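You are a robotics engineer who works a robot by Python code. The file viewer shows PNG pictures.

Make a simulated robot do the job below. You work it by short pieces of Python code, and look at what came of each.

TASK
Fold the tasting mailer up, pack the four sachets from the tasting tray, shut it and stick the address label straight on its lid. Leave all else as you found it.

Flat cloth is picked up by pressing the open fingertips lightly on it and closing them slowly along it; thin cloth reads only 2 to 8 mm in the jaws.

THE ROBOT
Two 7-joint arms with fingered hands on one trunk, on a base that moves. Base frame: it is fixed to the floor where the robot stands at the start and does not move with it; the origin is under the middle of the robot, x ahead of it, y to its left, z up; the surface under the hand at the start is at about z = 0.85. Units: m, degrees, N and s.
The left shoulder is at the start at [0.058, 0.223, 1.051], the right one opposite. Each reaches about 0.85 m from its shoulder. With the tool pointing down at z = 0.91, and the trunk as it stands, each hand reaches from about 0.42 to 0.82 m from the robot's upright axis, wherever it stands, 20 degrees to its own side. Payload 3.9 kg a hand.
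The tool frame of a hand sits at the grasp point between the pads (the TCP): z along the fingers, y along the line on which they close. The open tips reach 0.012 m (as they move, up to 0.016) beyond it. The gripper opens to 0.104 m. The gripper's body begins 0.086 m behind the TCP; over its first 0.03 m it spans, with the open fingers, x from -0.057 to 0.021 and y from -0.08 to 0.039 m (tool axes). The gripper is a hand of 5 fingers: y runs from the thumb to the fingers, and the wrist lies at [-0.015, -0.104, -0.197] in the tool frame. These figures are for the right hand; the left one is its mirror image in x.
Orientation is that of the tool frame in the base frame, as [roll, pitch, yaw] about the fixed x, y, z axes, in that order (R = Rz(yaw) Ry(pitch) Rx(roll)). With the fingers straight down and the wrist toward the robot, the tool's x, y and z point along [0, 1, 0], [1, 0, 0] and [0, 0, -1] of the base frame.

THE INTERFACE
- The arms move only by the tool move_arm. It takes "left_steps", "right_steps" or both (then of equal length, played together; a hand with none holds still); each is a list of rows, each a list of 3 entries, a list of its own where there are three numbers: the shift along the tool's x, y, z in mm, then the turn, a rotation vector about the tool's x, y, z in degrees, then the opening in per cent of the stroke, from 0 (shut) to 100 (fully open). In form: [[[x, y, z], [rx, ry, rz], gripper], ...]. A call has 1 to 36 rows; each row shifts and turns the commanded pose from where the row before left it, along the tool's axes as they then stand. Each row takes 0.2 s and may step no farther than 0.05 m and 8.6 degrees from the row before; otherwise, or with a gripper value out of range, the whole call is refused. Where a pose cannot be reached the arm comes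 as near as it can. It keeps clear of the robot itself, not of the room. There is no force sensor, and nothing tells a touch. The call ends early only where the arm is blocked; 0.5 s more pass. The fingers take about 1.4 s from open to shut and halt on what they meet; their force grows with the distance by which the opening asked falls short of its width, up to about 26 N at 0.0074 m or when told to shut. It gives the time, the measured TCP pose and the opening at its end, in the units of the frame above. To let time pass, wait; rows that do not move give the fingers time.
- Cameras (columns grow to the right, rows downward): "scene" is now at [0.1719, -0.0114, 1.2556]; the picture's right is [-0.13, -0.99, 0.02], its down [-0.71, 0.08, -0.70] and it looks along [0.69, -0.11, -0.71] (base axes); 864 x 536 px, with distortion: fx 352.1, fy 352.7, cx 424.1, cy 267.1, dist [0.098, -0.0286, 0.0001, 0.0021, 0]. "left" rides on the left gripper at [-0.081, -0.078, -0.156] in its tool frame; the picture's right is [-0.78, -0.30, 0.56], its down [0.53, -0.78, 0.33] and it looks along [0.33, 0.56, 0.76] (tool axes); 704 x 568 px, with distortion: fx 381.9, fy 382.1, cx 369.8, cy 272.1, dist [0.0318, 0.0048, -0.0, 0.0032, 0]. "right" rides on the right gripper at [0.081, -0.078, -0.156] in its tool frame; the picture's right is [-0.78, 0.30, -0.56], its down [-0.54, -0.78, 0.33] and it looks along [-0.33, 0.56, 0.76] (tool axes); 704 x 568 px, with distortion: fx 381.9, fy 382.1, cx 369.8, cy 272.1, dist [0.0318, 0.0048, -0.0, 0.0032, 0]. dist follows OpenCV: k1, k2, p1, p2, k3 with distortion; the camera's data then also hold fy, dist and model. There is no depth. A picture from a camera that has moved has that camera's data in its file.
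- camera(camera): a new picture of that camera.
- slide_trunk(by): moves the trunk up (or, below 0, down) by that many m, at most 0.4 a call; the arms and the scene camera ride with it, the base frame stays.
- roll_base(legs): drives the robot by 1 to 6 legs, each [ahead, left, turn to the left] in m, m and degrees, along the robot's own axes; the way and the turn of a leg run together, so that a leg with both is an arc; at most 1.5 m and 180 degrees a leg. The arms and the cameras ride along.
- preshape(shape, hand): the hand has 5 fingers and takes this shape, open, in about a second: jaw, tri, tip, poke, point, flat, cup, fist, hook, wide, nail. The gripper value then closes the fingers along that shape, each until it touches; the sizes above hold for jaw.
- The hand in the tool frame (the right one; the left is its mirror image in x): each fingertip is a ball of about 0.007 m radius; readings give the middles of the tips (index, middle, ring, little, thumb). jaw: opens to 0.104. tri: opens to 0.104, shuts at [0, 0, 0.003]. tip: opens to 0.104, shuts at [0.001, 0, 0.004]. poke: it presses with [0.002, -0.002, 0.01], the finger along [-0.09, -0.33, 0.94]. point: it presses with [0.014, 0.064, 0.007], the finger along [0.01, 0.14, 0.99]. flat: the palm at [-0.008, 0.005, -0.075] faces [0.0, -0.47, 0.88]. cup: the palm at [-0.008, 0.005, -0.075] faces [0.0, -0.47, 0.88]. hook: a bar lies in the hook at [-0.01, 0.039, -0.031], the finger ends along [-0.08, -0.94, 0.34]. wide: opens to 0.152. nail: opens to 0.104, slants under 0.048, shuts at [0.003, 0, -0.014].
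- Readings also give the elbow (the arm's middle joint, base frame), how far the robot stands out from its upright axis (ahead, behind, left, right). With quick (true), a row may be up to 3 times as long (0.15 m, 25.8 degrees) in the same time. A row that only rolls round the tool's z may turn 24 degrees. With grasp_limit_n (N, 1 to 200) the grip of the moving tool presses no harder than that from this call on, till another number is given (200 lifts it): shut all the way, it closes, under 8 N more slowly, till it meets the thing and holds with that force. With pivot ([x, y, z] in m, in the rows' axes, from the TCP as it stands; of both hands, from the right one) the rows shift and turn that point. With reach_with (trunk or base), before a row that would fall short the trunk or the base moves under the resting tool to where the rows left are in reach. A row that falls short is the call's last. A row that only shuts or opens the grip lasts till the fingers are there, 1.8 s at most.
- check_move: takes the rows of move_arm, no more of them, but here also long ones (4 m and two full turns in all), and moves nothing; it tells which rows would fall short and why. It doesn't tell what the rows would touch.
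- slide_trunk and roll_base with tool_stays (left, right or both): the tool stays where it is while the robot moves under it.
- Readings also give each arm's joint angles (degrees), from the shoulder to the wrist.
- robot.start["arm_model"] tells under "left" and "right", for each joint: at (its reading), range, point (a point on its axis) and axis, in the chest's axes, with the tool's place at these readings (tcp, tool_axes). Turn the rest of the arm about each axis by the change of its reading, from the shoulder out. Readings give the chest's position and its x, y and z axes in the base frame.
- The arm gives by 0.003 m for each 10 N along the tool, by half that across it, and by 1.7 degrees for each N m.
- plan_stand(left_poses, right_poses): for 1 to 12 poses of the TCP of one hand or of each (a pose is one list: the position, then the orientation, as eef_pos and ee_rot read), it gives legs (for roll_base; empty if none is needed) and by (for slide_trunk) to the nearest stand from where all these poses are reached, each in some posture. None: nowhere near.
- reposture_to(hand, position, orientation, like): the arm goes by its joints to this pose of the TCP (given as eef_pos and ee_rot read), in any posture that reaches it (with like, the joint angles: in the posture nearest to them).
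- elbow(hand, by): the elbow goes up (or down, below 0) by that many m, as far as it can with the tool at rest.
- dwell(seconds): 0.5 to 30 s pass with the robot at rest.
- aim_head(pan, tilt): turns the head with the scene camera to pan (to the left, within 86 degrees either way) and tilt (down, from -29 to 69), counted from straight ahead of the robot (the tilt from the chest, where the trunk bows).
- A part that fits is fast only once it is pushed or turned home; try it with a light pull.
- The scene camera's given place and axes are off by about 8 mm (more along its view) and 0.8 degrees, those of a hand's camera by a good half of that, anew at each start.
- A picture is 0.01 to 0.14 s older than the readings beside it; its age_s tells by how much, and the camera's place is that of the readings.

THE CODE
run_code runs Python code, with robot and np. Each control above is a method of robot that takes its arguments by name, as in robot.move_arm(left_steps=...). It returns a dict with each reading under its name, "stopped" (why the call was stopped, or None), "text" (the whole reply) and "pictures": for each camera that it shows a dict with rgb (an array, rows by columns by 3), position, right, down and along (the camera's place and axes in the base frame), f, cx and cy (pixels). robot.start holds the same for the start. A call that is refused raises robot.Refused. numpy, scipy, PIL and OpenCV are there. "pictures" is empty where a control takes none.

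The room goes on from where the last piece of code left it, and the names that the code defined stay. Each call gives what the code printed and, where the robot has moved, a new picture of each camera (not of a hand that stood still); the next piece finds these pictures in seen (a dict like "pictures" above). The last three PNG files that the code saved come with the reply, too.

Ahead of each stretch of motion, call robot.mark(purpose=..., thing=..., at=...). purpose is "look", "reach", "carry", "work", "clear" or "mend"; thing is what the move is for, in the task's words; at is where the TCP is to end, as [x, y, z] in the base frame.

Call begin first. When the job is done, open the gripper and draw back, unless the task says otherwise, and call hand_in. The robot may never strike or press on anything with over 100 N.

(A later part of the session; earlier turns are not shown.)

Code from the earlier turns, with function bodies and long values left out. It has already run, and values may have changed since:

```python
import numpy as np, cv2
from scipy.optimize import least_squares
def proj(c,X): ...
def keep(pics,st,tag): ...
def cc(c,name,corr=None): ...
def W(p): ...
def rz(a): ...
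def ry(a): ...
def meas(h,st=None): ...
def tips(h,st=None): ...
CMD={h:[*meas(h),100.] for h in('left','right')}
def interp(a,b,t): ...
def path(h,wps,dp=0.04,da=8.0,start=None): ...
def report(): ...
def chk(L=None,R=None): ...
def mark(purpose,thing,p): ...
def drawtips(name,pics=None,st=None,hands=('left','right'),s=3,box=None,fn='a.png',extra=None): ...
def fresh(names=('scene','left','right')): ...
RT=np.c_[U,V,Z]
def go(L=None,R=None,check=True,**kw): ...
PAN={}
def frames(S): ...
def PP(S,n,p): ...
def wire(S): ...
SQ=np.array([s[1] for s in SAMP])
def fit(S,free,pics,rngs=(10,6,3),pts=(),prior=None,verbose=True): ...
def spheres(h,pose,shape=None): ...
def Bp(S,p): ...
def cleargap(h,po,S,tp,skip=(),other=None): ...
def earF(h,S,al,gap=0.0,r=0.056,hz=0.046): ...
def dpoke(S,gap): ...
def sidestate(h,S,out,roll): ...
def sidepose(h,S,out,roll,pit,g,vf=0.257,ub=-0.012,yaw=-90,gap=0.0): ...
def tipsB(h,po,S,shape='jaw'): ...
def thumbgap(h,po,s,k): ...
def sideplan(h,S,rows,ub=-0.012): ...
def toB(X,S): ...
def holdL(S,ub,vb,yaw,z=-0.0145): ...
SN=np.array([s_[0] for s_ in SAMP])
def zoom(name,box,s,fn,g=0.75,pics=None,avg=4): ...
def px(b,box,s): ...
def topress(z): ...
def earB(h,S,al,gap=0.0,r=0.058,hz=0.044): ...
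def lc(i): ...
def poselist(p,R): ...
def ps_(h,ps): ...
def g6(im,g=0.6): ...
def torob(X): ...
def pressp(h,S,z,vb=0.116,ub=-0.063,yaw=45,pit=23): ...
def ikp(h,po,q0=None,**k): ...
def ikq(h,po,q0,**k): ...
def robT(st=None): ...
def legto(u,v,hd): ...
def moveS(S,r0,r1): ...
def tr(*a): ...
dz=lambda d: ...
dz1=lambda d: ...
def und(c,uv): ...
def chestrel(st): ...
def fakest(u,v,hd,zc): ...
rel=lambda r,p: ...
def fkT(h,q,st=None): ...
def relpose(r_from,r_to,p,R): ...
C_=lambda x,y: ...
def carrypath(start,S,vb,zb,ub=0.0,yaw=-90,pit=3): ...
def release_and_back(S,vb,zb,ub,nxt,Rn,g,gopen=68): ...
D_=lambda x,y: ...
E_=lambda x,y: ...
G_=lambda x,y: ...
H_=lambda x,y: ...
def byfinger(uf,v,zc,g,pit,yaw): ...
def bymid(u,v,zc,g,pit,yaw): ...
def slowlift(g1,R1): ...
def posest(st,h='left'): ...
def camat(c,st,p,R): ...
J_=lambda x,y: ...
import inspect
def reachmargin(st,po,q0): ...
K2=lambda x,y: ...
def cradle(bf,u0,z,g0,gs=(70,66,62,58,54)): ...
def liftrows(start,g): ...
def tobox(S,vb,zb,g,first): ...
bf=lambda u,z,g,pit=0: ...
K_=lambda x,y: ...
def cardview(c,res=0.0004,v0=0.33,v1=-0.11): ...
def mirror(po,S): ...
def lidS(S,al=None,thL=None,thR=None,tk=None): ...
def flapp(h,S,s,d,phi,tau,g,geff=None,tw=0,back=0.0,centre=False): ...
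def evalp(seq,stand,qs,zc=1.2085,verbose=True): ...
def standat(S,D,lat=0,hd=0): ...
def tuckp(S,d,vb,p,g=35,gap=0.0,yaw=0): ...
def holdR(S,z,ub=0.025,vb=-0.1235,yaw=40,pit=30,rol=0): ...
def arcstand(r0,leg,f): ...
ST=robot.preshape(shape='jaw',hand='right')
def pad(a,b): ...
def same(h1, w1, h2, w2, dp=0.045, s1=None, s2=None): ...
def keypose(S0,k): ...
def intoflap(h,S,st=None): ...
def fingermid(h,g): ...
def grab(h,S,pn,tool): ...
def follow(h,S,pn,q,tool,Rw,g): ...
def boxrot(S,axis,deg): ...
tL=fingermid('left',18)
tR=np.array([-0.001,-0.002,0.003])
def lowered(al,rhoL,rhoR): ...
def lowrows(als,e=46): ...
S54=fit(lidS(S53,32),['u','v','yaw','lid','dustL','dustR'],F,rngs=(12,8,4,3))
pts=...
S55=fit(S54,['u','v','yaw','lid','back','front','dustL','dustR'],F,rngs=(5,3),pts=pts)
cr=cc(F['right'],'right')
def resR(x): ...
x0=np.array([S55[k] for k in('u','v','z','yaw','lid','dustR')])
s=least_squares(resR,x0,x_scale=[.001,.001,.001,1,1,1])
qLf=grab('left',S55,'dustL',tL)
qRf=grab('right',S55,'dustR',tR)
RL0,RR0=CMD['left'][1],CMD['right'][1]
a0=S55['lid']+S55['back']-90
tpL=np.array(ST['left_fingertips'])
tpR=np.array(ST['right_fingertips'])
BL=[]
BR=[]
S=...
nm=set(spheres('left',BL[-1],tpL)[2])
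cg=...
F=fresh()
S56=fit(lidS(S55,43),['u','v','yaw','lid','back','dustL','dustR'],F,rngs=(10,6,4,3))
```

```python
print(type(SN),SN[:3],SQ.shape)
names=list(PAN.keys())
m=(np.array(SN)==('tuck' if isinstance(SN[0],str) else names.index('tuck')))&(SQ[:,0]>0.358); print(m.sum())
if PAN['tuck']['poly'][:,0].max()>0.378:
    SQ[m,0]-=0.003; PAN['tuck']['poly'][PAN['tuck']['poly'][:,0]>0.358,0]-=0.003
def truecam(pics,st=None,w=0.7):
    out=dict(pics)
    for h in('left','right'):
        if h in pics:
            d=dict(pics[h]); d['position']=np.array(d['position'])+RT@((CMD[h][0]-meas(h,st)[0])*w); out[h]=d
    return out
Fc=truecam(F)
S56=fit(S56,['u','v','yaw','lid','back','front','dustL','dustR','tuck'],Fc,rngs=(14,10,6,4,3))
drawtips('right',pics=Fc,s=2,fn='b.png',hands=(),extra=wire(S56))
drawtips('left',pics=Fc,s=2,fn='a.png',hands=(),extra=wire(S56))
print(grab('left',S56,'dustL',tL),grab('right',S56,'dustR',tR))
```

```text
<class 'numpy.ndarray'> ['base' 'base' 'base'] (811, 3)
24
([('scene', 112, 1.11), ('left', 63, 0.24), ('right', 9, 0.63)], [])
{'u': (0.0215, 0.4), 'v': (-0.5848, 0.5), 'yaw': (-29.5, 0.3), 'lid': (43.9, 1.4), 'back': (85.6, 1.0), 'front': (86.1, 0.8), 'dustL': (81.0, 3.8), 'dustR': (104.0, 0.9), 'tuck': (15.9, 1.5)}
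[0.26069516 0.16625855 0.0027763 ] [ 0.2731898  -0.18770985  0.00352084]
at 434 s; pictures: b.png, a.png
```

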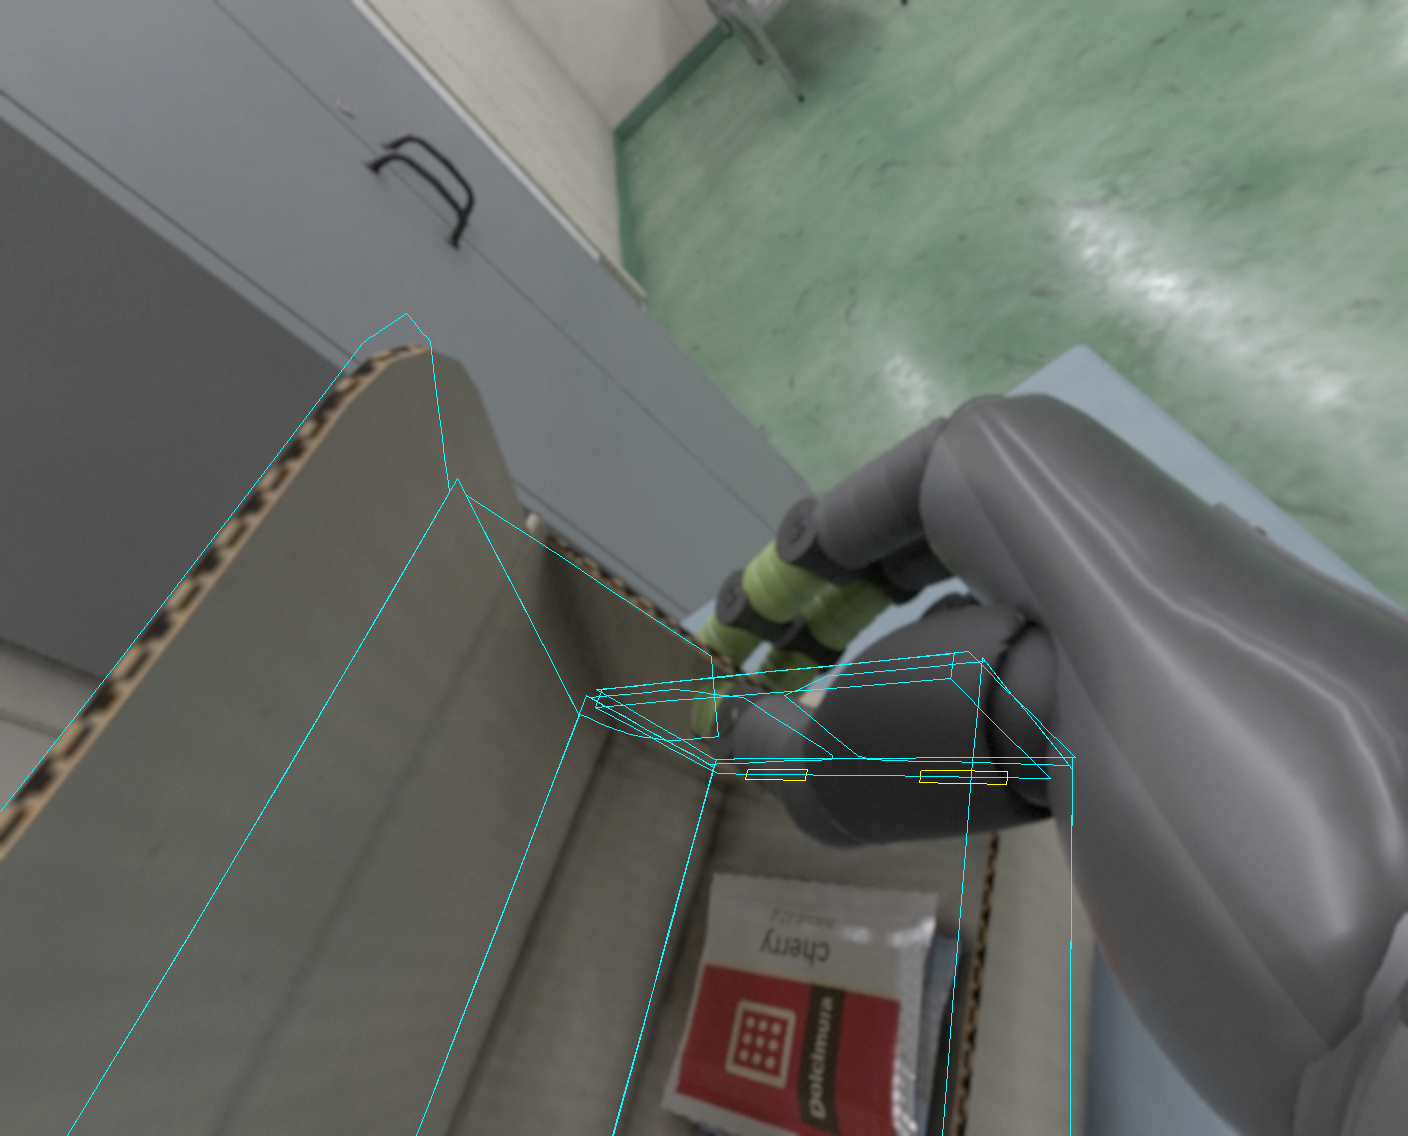

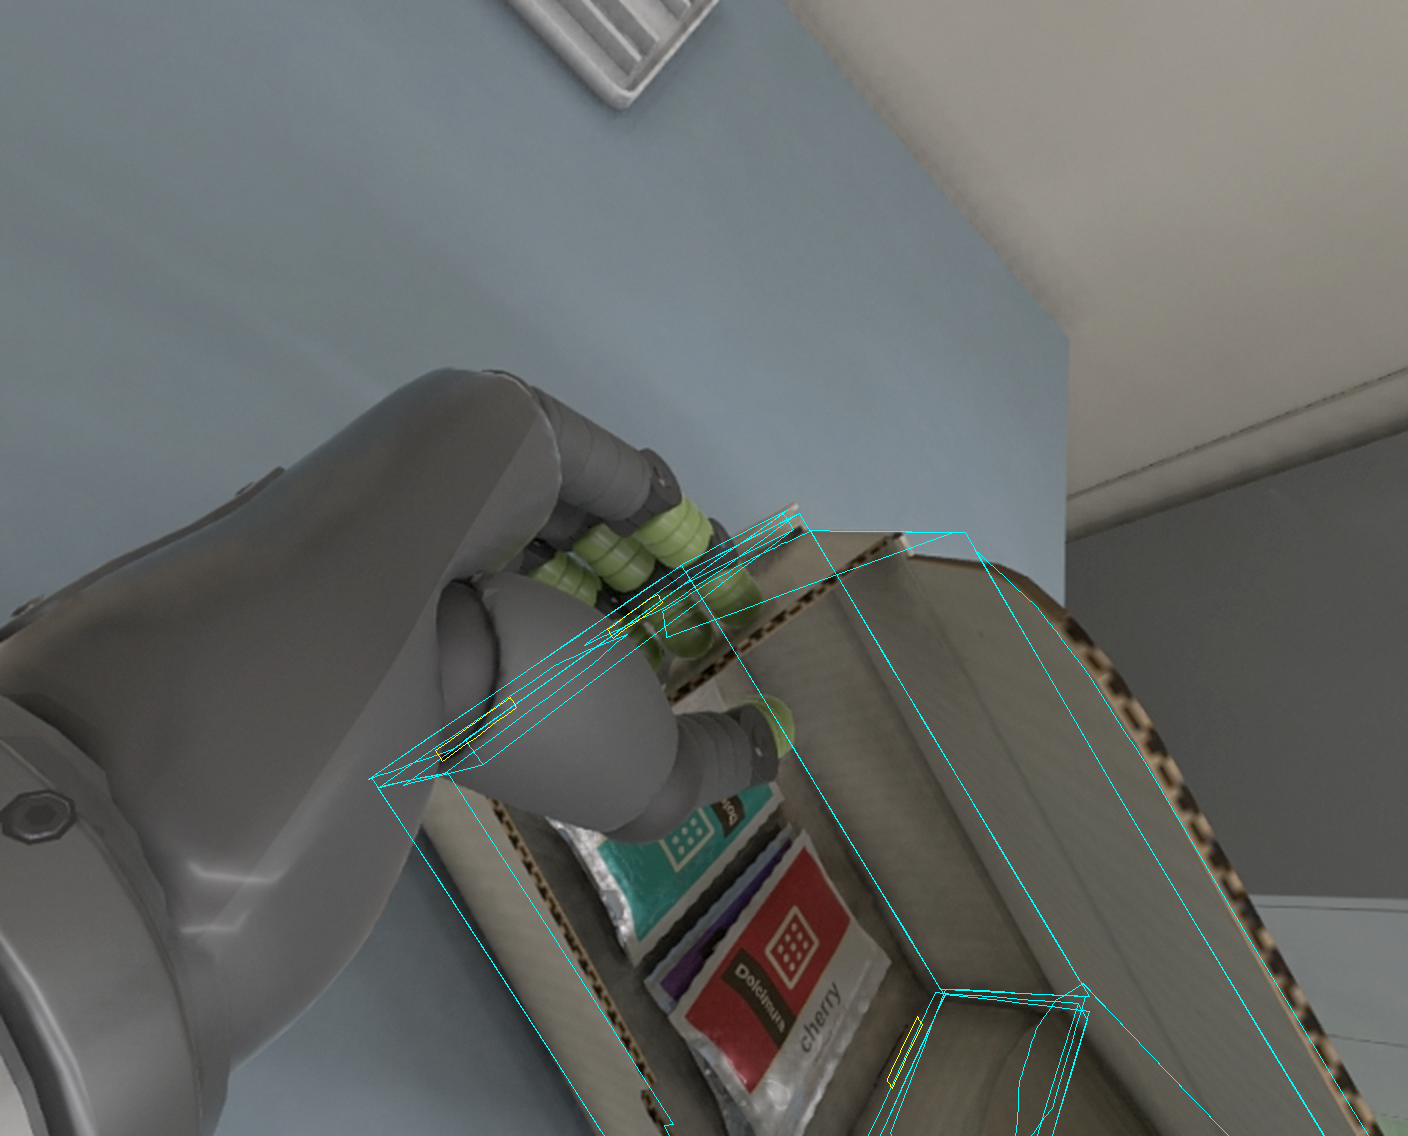

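```python
def fitm(S,free,pics,pts,lines=(),sig=None,verbose=True):
    cams={n:cc(c,n) for n,c in pics.items()}; sig=sig or {}
    sc=np.array([0.001 if k in('u','v','z') else 1. for k in free]); x0=np.array([S[k] for k in free])/sc
    def res(x,per=False):
        s=dict(S); s.update(zip(free,x*sc)); r=[]
        for n,pn,q,uv in pts:
            e=proj(cams[n],W(PP(s,pn,q)))[0]-uv; r+=list(e/(1 if per or n=='scene' else 2.5))
        for n,pn,qa,qb,uv in lines:
            X=np.linspace(PP(s,pn,qa),PP(s,pn,qb),25); U2=proj(cams[n],W(X)); ok=np.abs(U2).max(1)<3000; U2=U2[ok]
            i=min(np.linalg.norm(U2-uv,axis=1).argmin(),len(U2)-2); d=U2[i+1]-U2[i]; d=d/np.linalg.norm(d); w=np.array(uv)-U2[i]
            r.append((d[0]*w[1]-d[1]*w[0])/(1 if per or n=='scene' else 2.5))
        if per: return np.round(r,1).tolist()
        return np.r_[r,(x-x0)/np.array([sig.get(k,20.) for k in free])]
    s=least_squares(res,x0,loss='soft_l1',f_scale=1.5); S=dict(S); S.update(zip(free,s.x*sc))
    if verbose:
        sd=np.sqrt(np.diag(np.linalg.pinv(s.jac.T@s.jac))); print(res(s.x,True)); print({k:(round(float(S[k]),4 if k in('u','v','z') else 1),round(float(e),1)) for k,e in zip(free,sd)})
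    return S
h2=lambda x,y:(x/2-0.25,y/2-0.25); s4=lambda x,y:(300+x/4-0.5,120+y/4-0.5)
TT=((0.376,-0.1),(0.376,0.1)); TC=((0.309,-0.11),(0.309,0.11)); HL=((0.1545,-0.11),(0.1545,0.11)); FTP=((-0.1546,-0.12,-0.0014),(-0.1546,0.12,-0.0014))
pts=[('left','tuck',(0.309,0.1078),h2(912,553)),('left','dustL',(0.28,0.1786),h2(680,703)),('left','base',(0.0797,-0.115),h2(935,1000)),('left','lid',(0.1545,-0.112),h2(1068,1013)),
     ('right','tuck',(0.309,-0.1078),h2(525,535)),('right','lid',(0.1545,-0.112),h2(615,725)),('right','base',(0.0797,-0.115),h2(728,790)),('scene','front',(-0.0797,0.1215,-0.0028),s4(300,757))]
lines=[('left','tuck',*TT,h2(1100,690)),('left','tuck',*TT,h2(1300,1045)),('right','tuck',*TT,h2(10,855)),('right','tuck',*TT,h2(330,425)),('right','tuck',*TC,h2(220,1130)),('right','lid',*HL,h2(455,1130)),
       ('left','front',*FTP,h2(503,810)),('left','front',*FTP,h2(645,1072)),('right','front',*FTP,h2(995,845)),('right','front',*FTP,h2(960,1125)),('scene','tuck',*TT,s4(320,367)),('scene','tuck',*TT,s4(800,361)),('scene','front',*FTP,s4(330,662)),('scene','front',*FTP,s4(640,660))]
S56=fitm(dict(lidS(S55,43),dustL=101,dustR=103),['u','v','yaw','lid','back','front','dustL','tuck'],Fc,pts,lines,sig=dict(tuck=3,back=2,front=2))
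drawtips('right',pics=Fc,s=2,fn='b.png',hands=(),extra=wire(S56))
drawtips('left',pics=Fc,s=2,fn='a.png',hands=(),extra=wire(S56))
print(grab('left',S56,'dustL',tL),grab('right',S56,'dustR',tR))
```

```text
[-5.5, -3.9, -2.3, 2.0, -4.4, -1.6, 1.8, -3.2, 2.8, -3.2, -7.9, -6.2, -0.7, -5.7, -0.1, -1.4, 1.1, 4.7, -5.0, -0.7, -7.3, -15.4, -0.8, 1.3, 1.8, 0.4, -0.3, 1.6, -1.5, -0.6]
{'u': (0.0242, 1.4), 'v': (-0.5792, 1.3), 'yaw': (-34.3, 0.3), 'lid': (47.4, 1.9), 'back': (88.1, 1.6), 'front': (86.8, 1.2), 'dustL': (105.2, 1.6), 'tuck': (-1.4, 1.3)}
[ 0.26958186  0.15766628 -0.00957958] [ 2.71549862e-01 -1.64959542e-01  2.05636980e-04]
at 434 s; pictures: b.png, a.png
```

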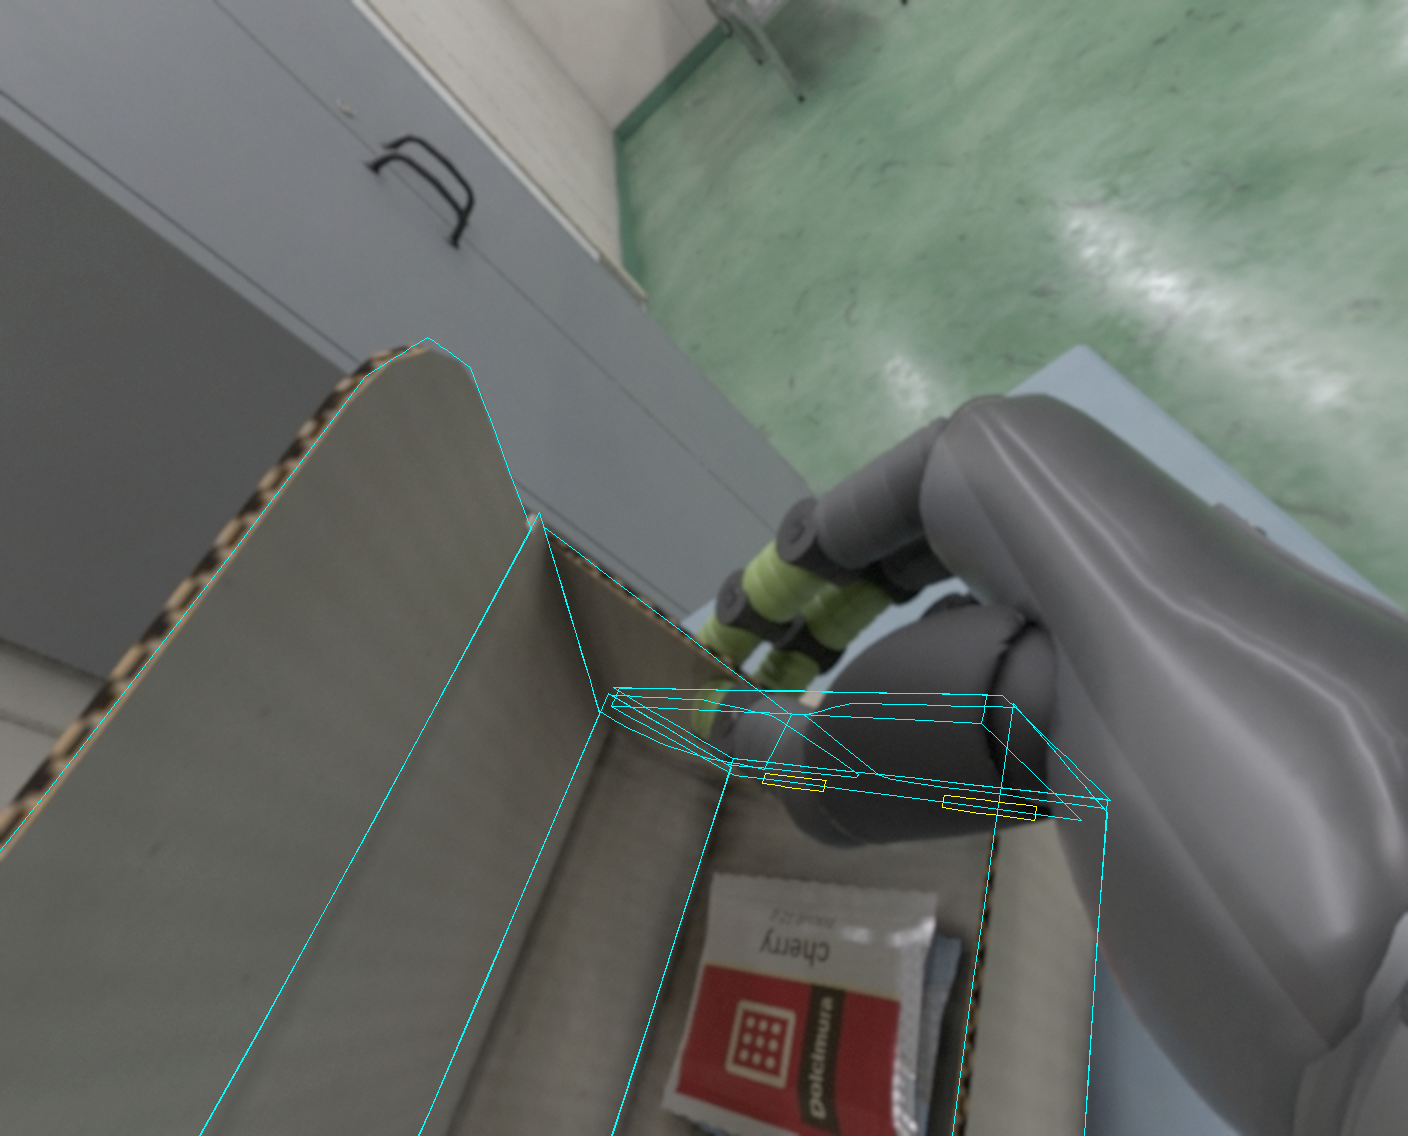

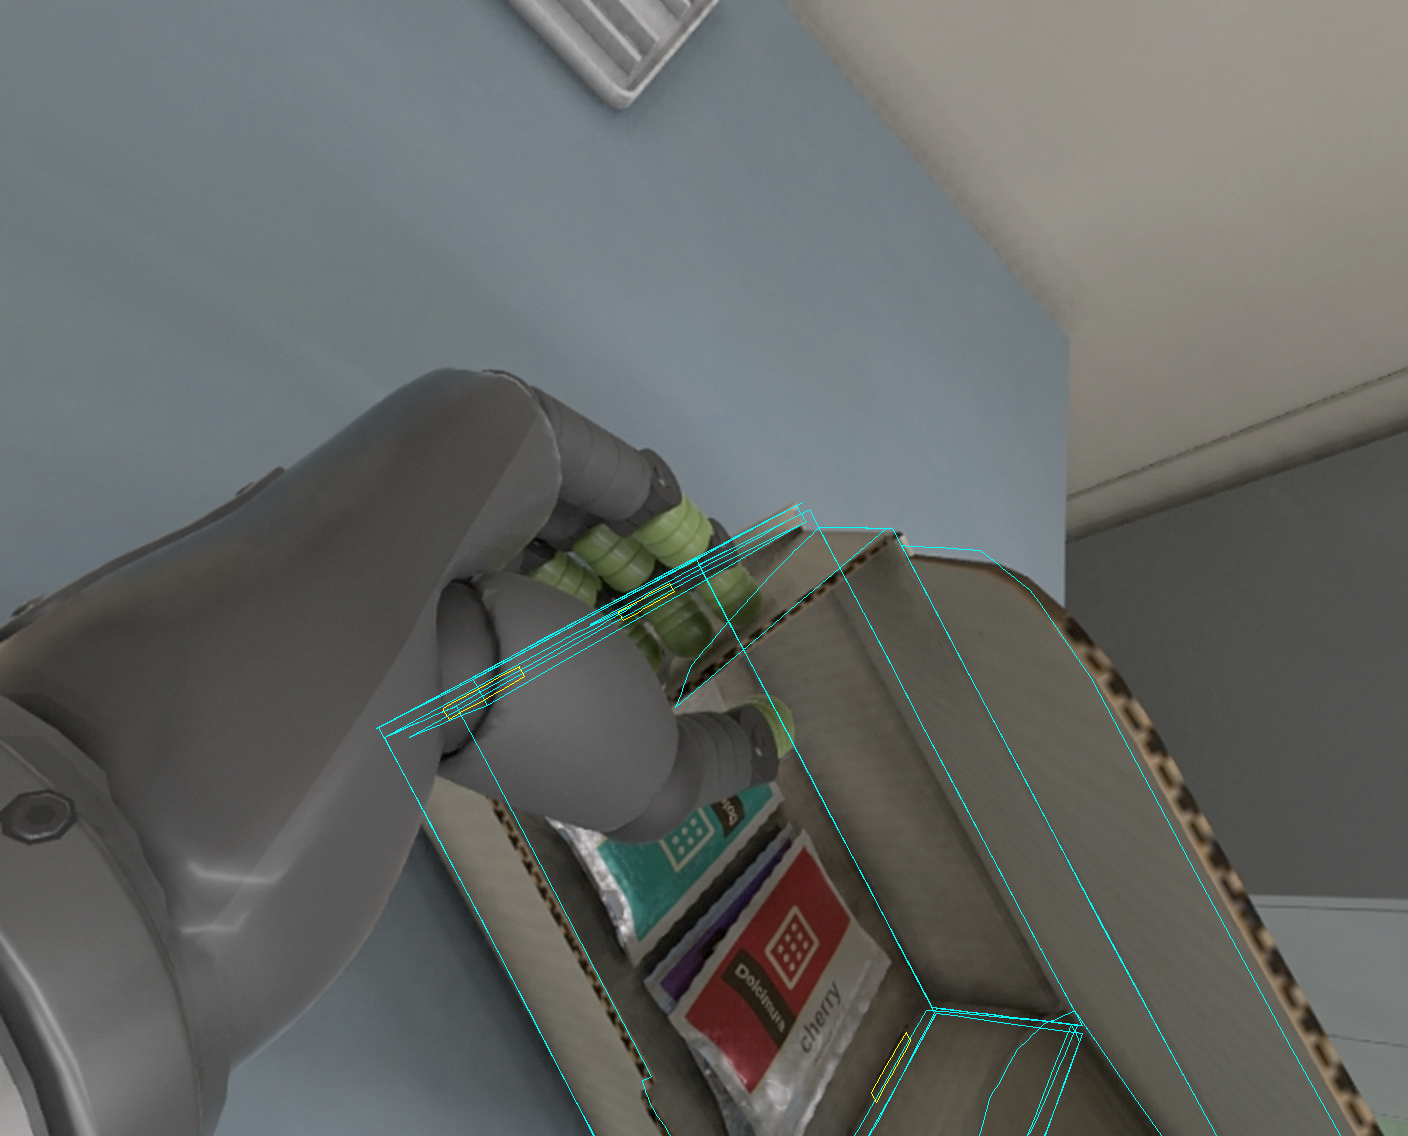

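```python
S56=lidS(dict(S56,u=0.024,v=-0.5787,yaw=-33.5,back=90,tuck=0),44.5,103,104)
qLf=grab('left',S56,'dustL',tL); qRf=grab('right',S56,'dustR',tR); print(qLf,qRf)
RL0,RR0=CMD['left'][1],CMD['right'][1]
Sx=dict(S56,dustL=89,dustR=90)
vb_=rz(S56['yaw'])@[0,1,0.]; ub_=rz(S56['yaw'])@[1,0,0.]; ez=np.array([0,0,1.])
sdir=frames(Sx)['lid'][0]@[1,0,0.]
BL=[];BR=[]
for f in (0.5,1):
    S=dict(S56,dustL=103-14*f,dustR=104-14*f)
    BL.append(follow('left',S,'dustL',qLf,tL,RL0,18)); BR.append(follow('right',S,'dustR',qRf,tR,RR0,0))
p1=BL[-1][0]
A0=tuckp(Sx,0.057,0.0,3,g=30,gap=0.02,yaw=-12)
w=[(p1+0.004*vb_+0.012*sdir,RL0,20),(p1+0.014*vb_+0.035*sdir,RL0,24),(p1+0.06*vb_+0.06*sdir+0.01*ez,None,28)]
Rm=interp([p1,RL0,0],A0,0.25)[1]; w[2]=(w[2][0],Rm,28)
w+=[(Bp(Sx,[-0.095,0.175,0.245]),interp([p1,RL0,0],A0,0.6)[1],30),(Bp(Sx,[-0.085,0.10,0.275]),interp([p1,RL0,0],A0,0.88)[1],30),tuple(A0)]
CL=path('left',w,start=BL[-1],dp=0.045)
oth=spheres('right',BR[-1],np.array(ST['right_fingertips']))
print(len(CL)); q=np.array(ST['left_joint angles'])
for r in BL+CL:
    q,e,el,wr,m=ikq('left',r,q); print(np.round(toB(W(r[0]),Sx),3),cleargap('left',r,Sx,'jaw',other=oth),np.round(q),round(e),round(m))
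chk(L=BL+CL,R=BR)
```

```text
[ 0.26559263  0.15690584 -0.00767594] [ 0.2695413  -0.16602379 -0.00074665]
18
[-0.04   0.104  0.134] (-8, 'middle3|dustL') [ 25.  13. -32. 110. -14. -71. 134.] 0 34
[-0.04   0.11   0.134] (-3, 'middle3|dustL') [ 21.   6. -24. 110. -15. -68. 124.] 0 29
[-0.048  0.114  0.143] (2, 'middle3|dustL') [ 20.   6. -23. 113. -15. -70. 123.] 0 29
[-0.064  0.124  0.159] (16, 'middle3|dustL') [ 19.   6. -22. 118. -14. -74. 121.] 0 26
[-0.069  0.135  0.166] (30, 'middle3|dustL') [ 20.  10. -20. 120.  -8. -76. 114.] 0 24
[-0.073  0.147  0.173] (43, 'index3|dustL') [ 22.  14. -19. 122.  -2. -78. 108.] 0 22
[-0.078  0.158  0.18 ] (50, 'thumb3|tuck') [ 24.  19. -19. 123.   5. -79. 103.] 0 21
[-0.082  0.17   0.187] (57, 'thumb3|tuck') [ 27.  26. -20. 123.  12. -80. 101.] 0 21
[-0.085  0.171  0.199] (57, 'thumb3|tuck') [ 33.  33. -25. 123.  19. -81. 100.] 0 21
[-0.087  0.172  0.21 ] (58, 'thumb3|tuck') [ 40.  39. -31. 123.  26. -81.  98.] 0 21
[-0.09   0.173  0.222] (60, 'thumb3|tuck') [ 49.  45. -39. 122.  34. -79.  97.] 0 22
[-0.092  0.174  0.233] (62, 'index3|tuck') [ 62.  51. -51. 121.  42. -76.  96.] 0 23
[-0.095  0.175  0.245] (64, 'index3|tuck') [ 74.  54. -62. 119.  49. -73.  92.] 0 25
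[-0.092  0.156  0.253] (48, 'index3|tuck') [ 84.  51. -72. 116.  53. -72.  88.] 0 28
[-0.09   0.137  0.26 ] (34, 'index3|tuck') [ 93.  47. -79. 113.  57. -72.  84.] 0 31
[-0.088  0.119  0.267] (29, 'index3|tuck') [ 97.  43. -83. 109.  61. -73.  78.] 0 35
[-0.085  0.1    0.275] (31, 'index3|tuck') [101.  38. -85. 105.  65. -74.  71.] 0 39
[-0.08   0.067  0.267] (25, 'middle3|tuck') [102.  31. -87. 101.  65. -74.  70.] 0 41
[-0.075  0.035  0.26 ] (21, 'thumb3|tuck') [102.  25. -89.  96.  65. -75.  68.] 0 40
[-0.07   0.002  0.252] (13, 'thumb3|tuck') [102.  18. -90.  90.  65. -75.  65.] 0 40
every row is in reach
left fingertips at the last pose, as now bent (base frame): [[0.327, -0.509, 1.1], [0.343, -0.502, 1.101], [0.356, -0.496, 1.104], [0.371, -0.491, 1.116], [0.318, -0.476, 1.099]]
right fingertips at the last pose, as now bent (base frame): [[0.244, -0.593, 0.979], [0.243, -0.588, 0.962], [0.244, -0.575, 0.948], [0.231, -0.567, 0.936], [0.252, -0.582, 0.975]]
at 434 s; pictures: scene
```

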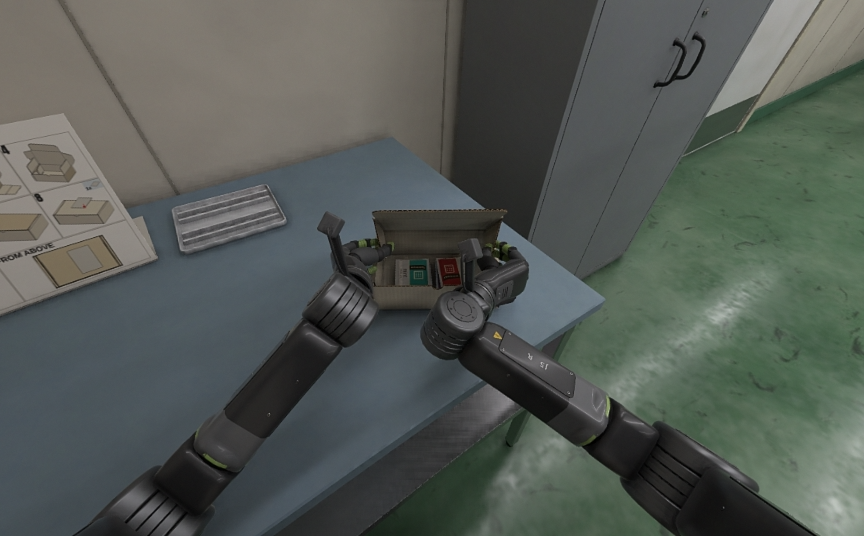

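```python
w=[(p1+0.006*vb_+0.003*sdir,RL0,18),(p1+0.014*vb_+0.033*sdir,RL0,24),(p1+0.06*vb_+0.06*sdir+0.01*ez,Rm,28)]
CL=path('left',w,start=BL[-1],dp=0.045)
print([cleargap('left',r,Sx,'jaw',other=oth) for r in CL])
mark('clear','mailer dust flap',CL[-1][0])
go(L=BL+CL,R=BR,quiet=True); report()
F=fresh(); keep(F,ST,'leftout'); Fc=truecam(F)
S57=fit(Sx,['u','v','yaw','lid'],Fc,rngs=(8,5,3))
drawtips('left',pics=Fc,s=2,fn='a.png',hands=(),extra=wire(S57))
drawtips('right',pics=Fc,s=2,fn='b.png',hands=(),extra=wire(S57))
drawtips('scene',pics=Fc,s=4,box=(300,120,570,350),fn='c.png',extra=wire(S57))
```

```text
[(3, 'middle3|dustL'), (15, 'middle3|dustL'), (29, 'middle3|dustL'), (42, 'thumb3|dustL'), (50, 'thumb3|tuck'), (57, 'thumb3|tuck')]
left jaw p [ 0.0474 -0.3876  0.1878] err mm [-1.9  4.3  0.7] rot [-0.1 -0.2 -0.1] w 0.0287 elbow [-0.1   0.03  0.15] q [34.1, 38.5, -32.9, 124.7, 15.7, -77.1, 116.1]
   tips tool [[-5.8, 21.1, 4.1], [11.5, 21.0, 3.9], [27.1, 22.3, -0.2], [42.2, 23.4, -11.9], [-0.2, -22.5, 2.2]]
   tips bench [[69.6, -389.9, 188.3], [66.2, -380.8, 174.0], [64.1, -369.1, 163.0], [61.0, -351.4, 156.6], [25.8, -393.9, 189.1]]
right jaw p [-0.0757 -0.6485  0.1242] err mm [-1.2  2.9  0.8] rot [0.4 0.3 0.2] w 0.0001 elbow [-0.47 -0.57  0.1 ] q [34.4, 13.2, -52.9, 98.9, -40.5, -95.0, 156.7]
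   tips tool [[6.8, 5.3, 3.7], [-10.5, 6.3, 3.7], [-26.6, -2.3, -1.5], [-42.0, 2.8, -11.2], [0.0, -6.8, 1.7]]
   tips bench [[-73.9, -656.1, 129.4], [-77.8, -653.7, 112.7], [-81.2, -640.8, 99.2], [-95.0, -637.7, 86.7], [-70.9, -643.5, 124.2]]
([('scene', 207, 0.54), ('left', 172, 0.73), ('right', 3, 0.38)], [])
{'u': (0.0223, 0.3), 'v': (-0.578, 0.3), 'yaw': (-33.5, 0.2), 'lid': (45.3, 0.1)}
at 437 s; pictures: scene, right, left, a.png, b.png, c.png
```

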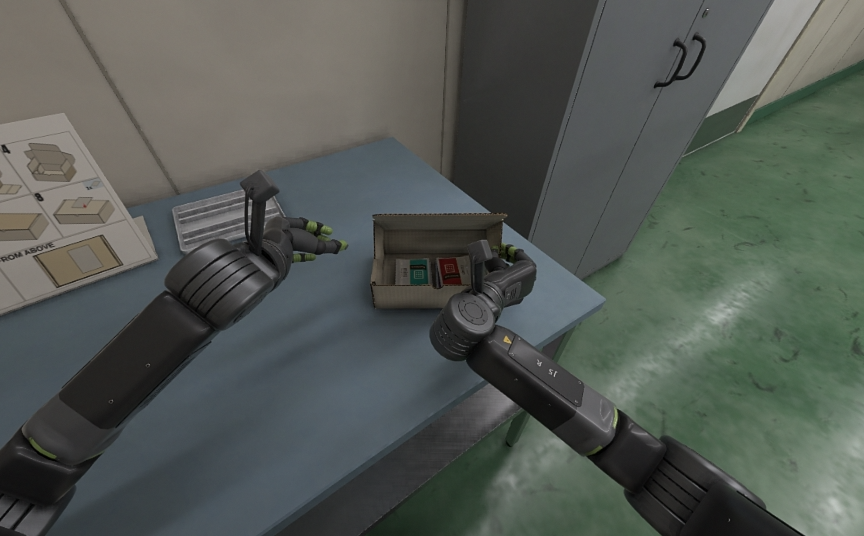

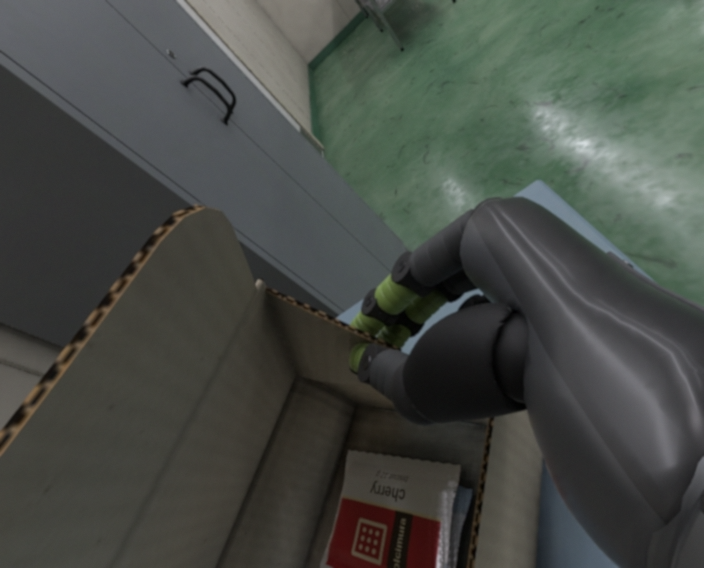

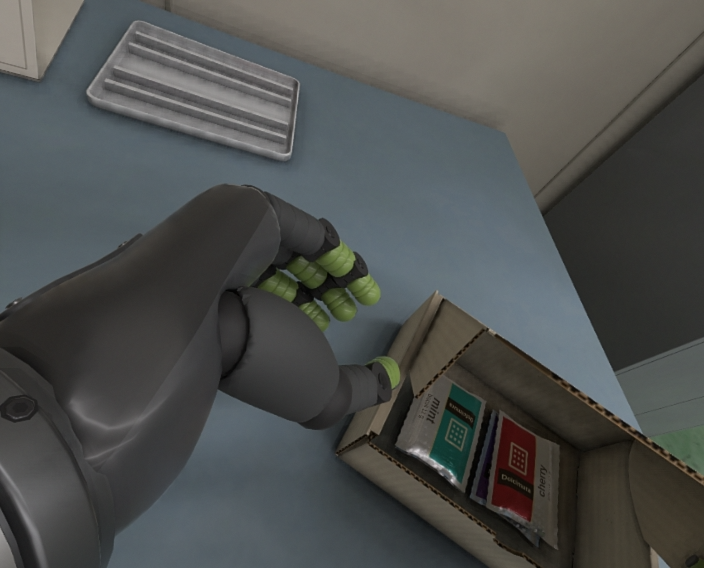

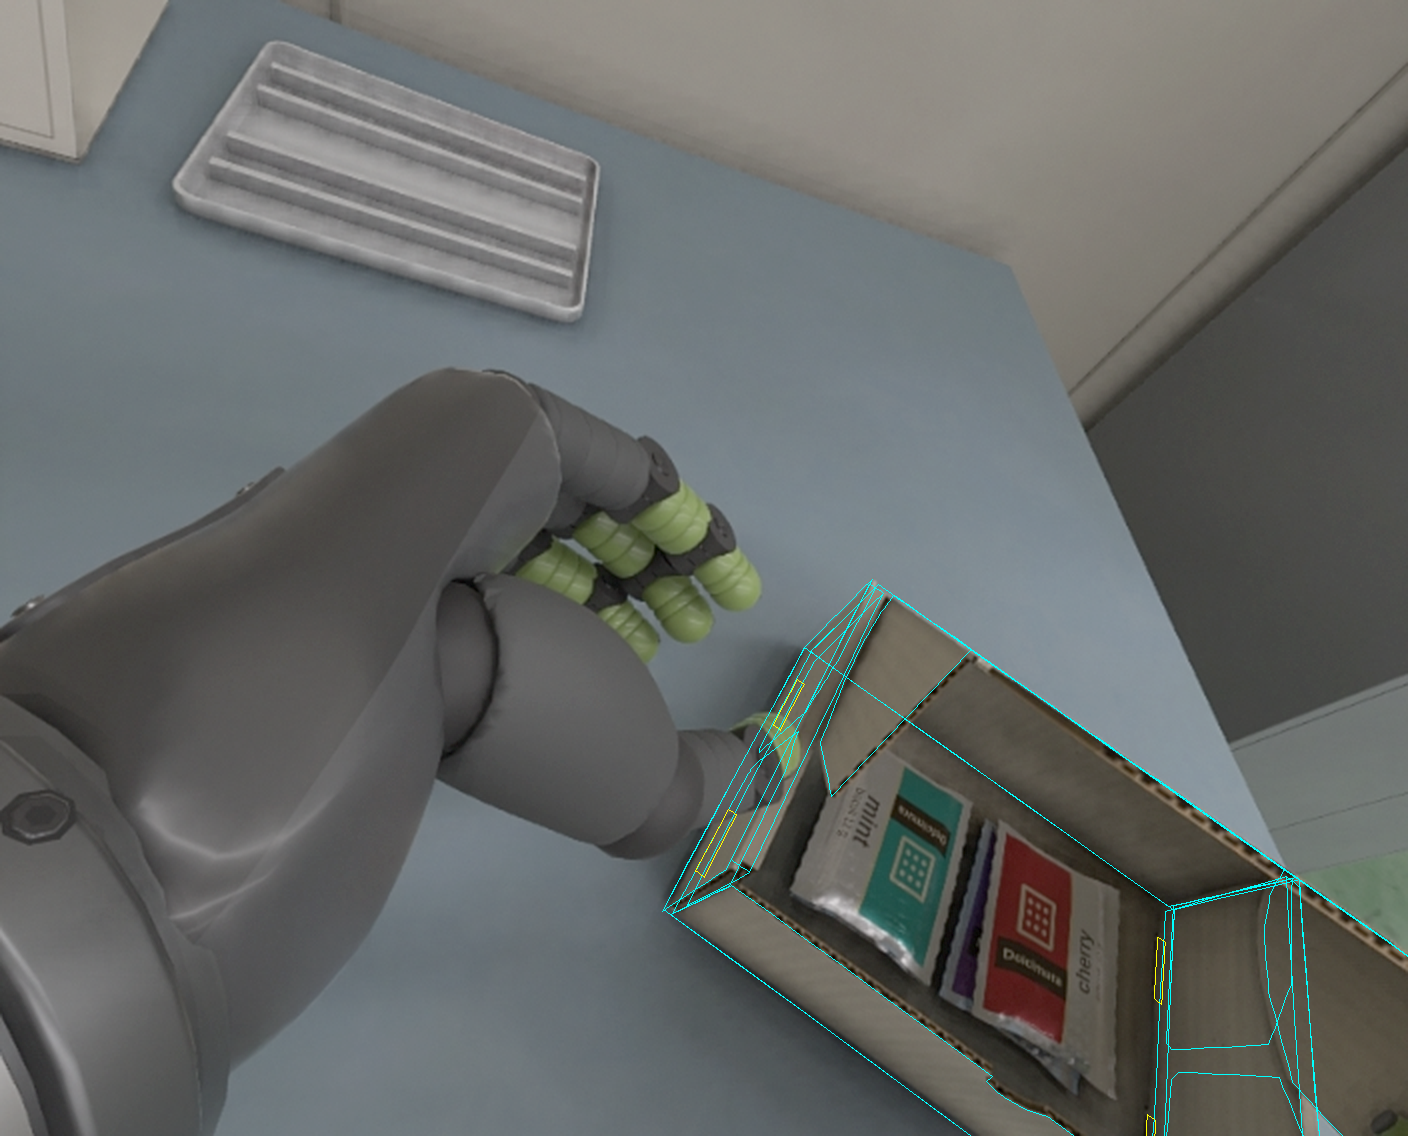

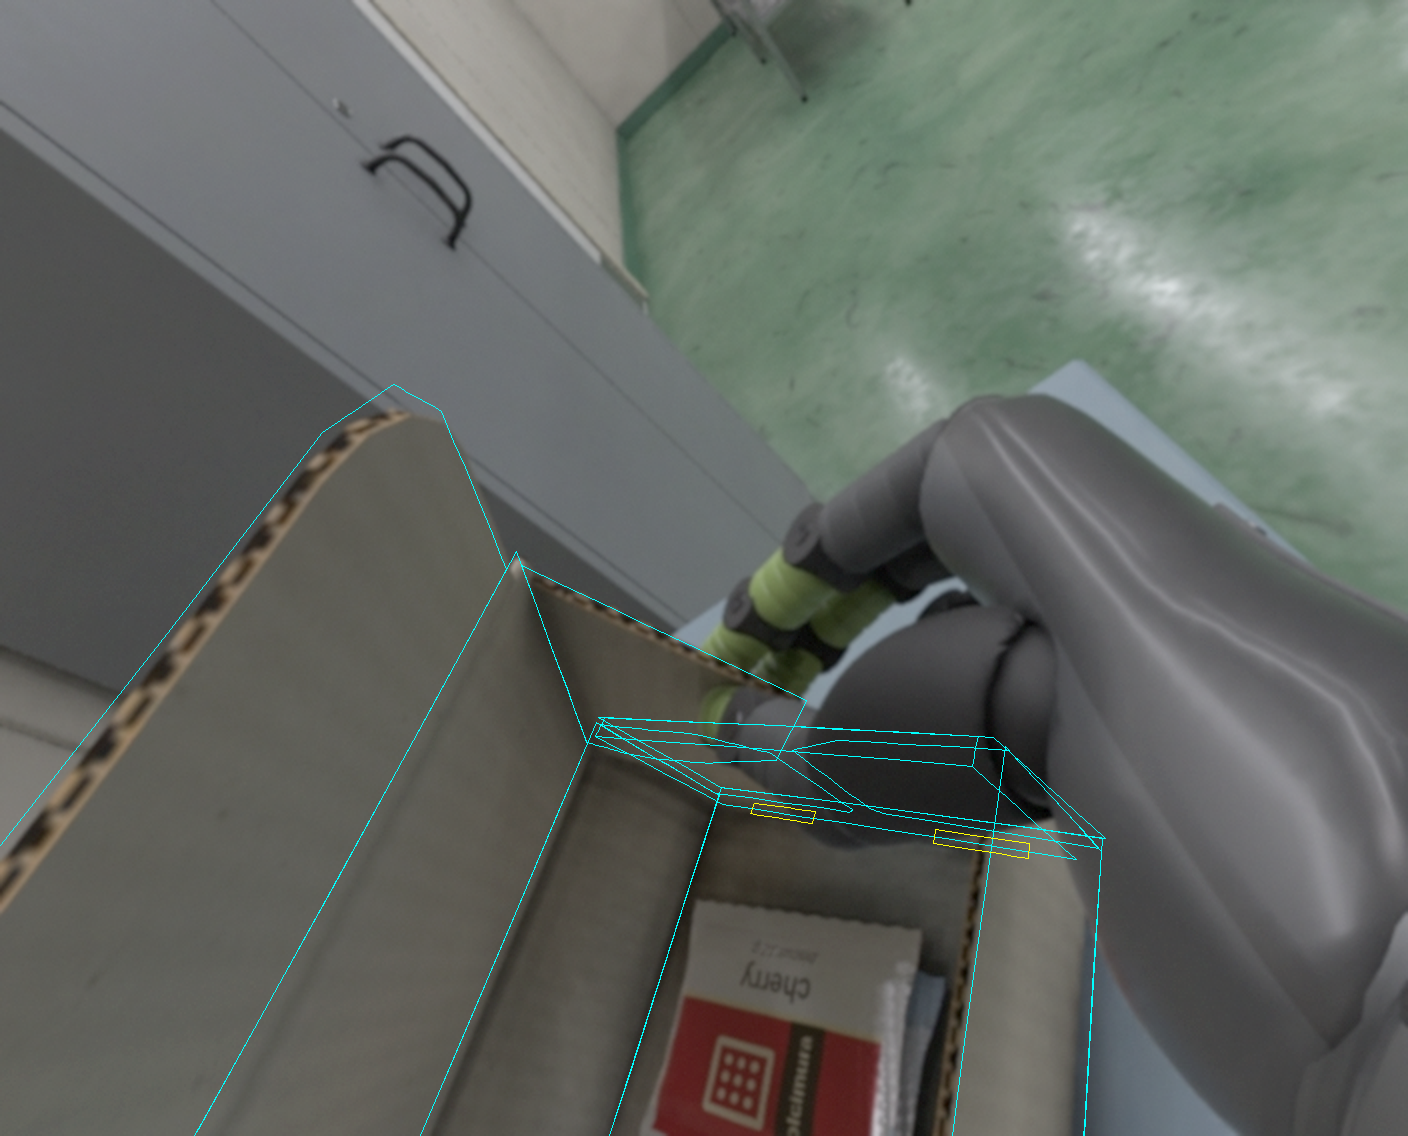

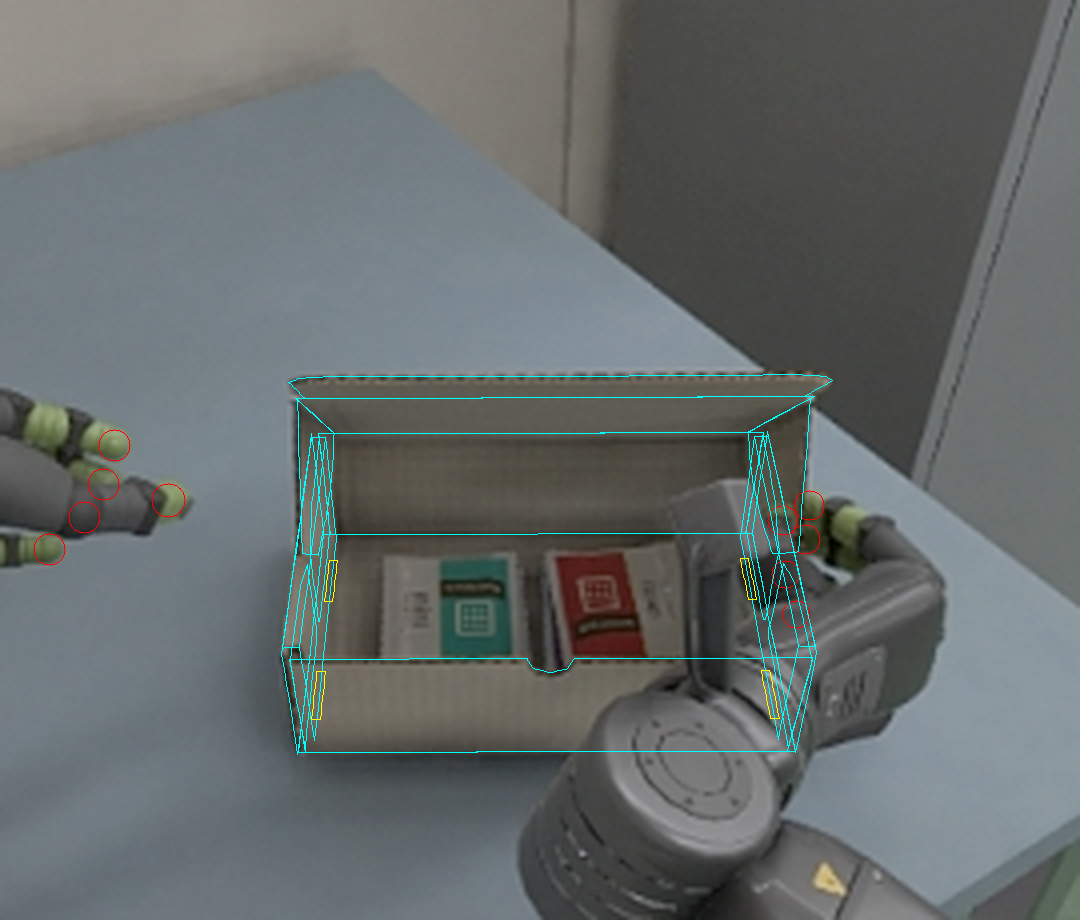

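```python
oth=spheres('right',CMD['right'],np.array(ST['right_fingertips']))
A0=tuckp(S57,0.056,-0.005,5,g=30,gap=0.009,yaw=-5); A1=tuckp(S57,0.056,0.005,5,g=30,gap=0.026,yaw=-7)
c0=CMD['left']
w=[(Bp(S57,[-0.095,0.165,0.245]),interp(c0,A0,0.45)[1],30),(Bp(S57,[-0.085,0.095,0.272]),interp(c0,A0,0.82)[1],30),tuple(A1),tuple(A0)]
CL=path('left',w,dp=0.045)
print(len(CL),[cleargap('left',r,S57,'jaw',other=oth) for r in CL])
X,r_,n=spheres('left',A0,'jaw'); D=np.linalg.norm(X[:,None]-oth[0][None],axis=2)-r_[:,None]-oth[1][None]; i,j=np.unravel_index(D.argmin(),D.shape); print(D[i,j],n[i],oth[2][j])
mark('reach','mailer tuck flap',A0[0])
go(L=CL,quiet=True); report()
F=fresh(); keep(F,ST,'overtuck'); Fc=truecam(F)
S58=fit(S57,['u','v','yaw','lid'],Fc,rngs=(6,4,3))
drawtips('left',pics=Fc,s=2,fn='a.png',hands=(),extra=wire(S58))
drawtips('right',pics=Fc,s=2,fn='b.png',hands=('left',),extra=wire(S58))
drawtips('scene',pics=Fc,s=4,box=(300,120,570,350),fn='c.png',extra=wire(S58))
def intuck(S,h='left'):
    R_,t=frames(S)['tuck']; q=(tips(h)-t)@R_; return np.round((q-[0.309,0,0])*1000,1).tolist()
print(intuck(S58))
```

```text
13 [(52, 'thumb3|tuck'), (52, 'thumb3|tuck'), (53, 'thumb3|tuck'), (55, 'thumb3|tuck'), (57, 'index3|tuck'), (43, 'index3|tuck'), (32, 'index3|tuck'), (29, 'index3|tuck'), (31, 'middle3|tuck'), (27, 'middle3|tuck'), (19, 'thumb3|tuck'), (11, 'thumb3|tuck'), (9, 'index3|tuck')]
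0.049365023157754165 thumb1 camera
left jaw p [-0.05   -0.5382  0.244 ] err mm [-2.9  0.4  3. ] rot [ 0.3 -0.   0.2] w 0.0307 elbow [-0.04 -0.19  0.32] q [82.3, 12.0, -65.1, 94.3, 42.2, -97.3, 63.0]
   tips tool [[-5.7, 22.1, 3.6], [11.0, 22.3, 5.0], [27.3, 23.7, -0.7], [43.1, 25.1, -12.8], [-0.2, -23.7, 2.6]]
   tips bench [[-36.1, -556.6, 242.2], [-25.4, -543.8, 240.8], [-14.5, -531.7, 246.6], [-4.3, -519.6, 258.8], [-68.3, -523.7, 239.5]]
right jaw p [-0.0754 -0.6518  0.1233] err mm [-1.  -0.3 -0.1] rot [ 0.2  0.2 -0.1] w 0.0001 elbow [-0.47 -0.57  0.09] q [34.5, 13.2, -52.9, 99.0, -40.6, -95.3, 156.3]
   tips tool [[6.8, 5.3, 3.7], [-10.4, 6.7, 4.2], [-27.0, -3.0, -1.4], [-42.2, 1.8, -12.1], [2.1, -7.2, 1.4]]
   tips bench [[-73.6, -659.3, 128.5], [-77.4, -657.6, 111.8], [-80.6, -643.5, 97.9], [-95.2, -639.7, 85.9], [-70.2, -646.6, 125.4]]
([('scene', 247, 0.69), ('left', 239, 0.62), ('right', 7, 0.7)], [])
{'u': (0.021, 0.3), 'v': (-0.5786, 0.2), 'yaw': (-33.0, 0.1), 'lid': (45.1, 0.1)}
[[60.6, -12.7, -18.2], [58.2, 3.9, -18.6], [60.4, 20.0, -24.5], [67.6, 35.7, -34.6], [90.5, -2.6, 15.5]]
at 440 s; pictures: scene, left, a.png, b.png, c.png
```

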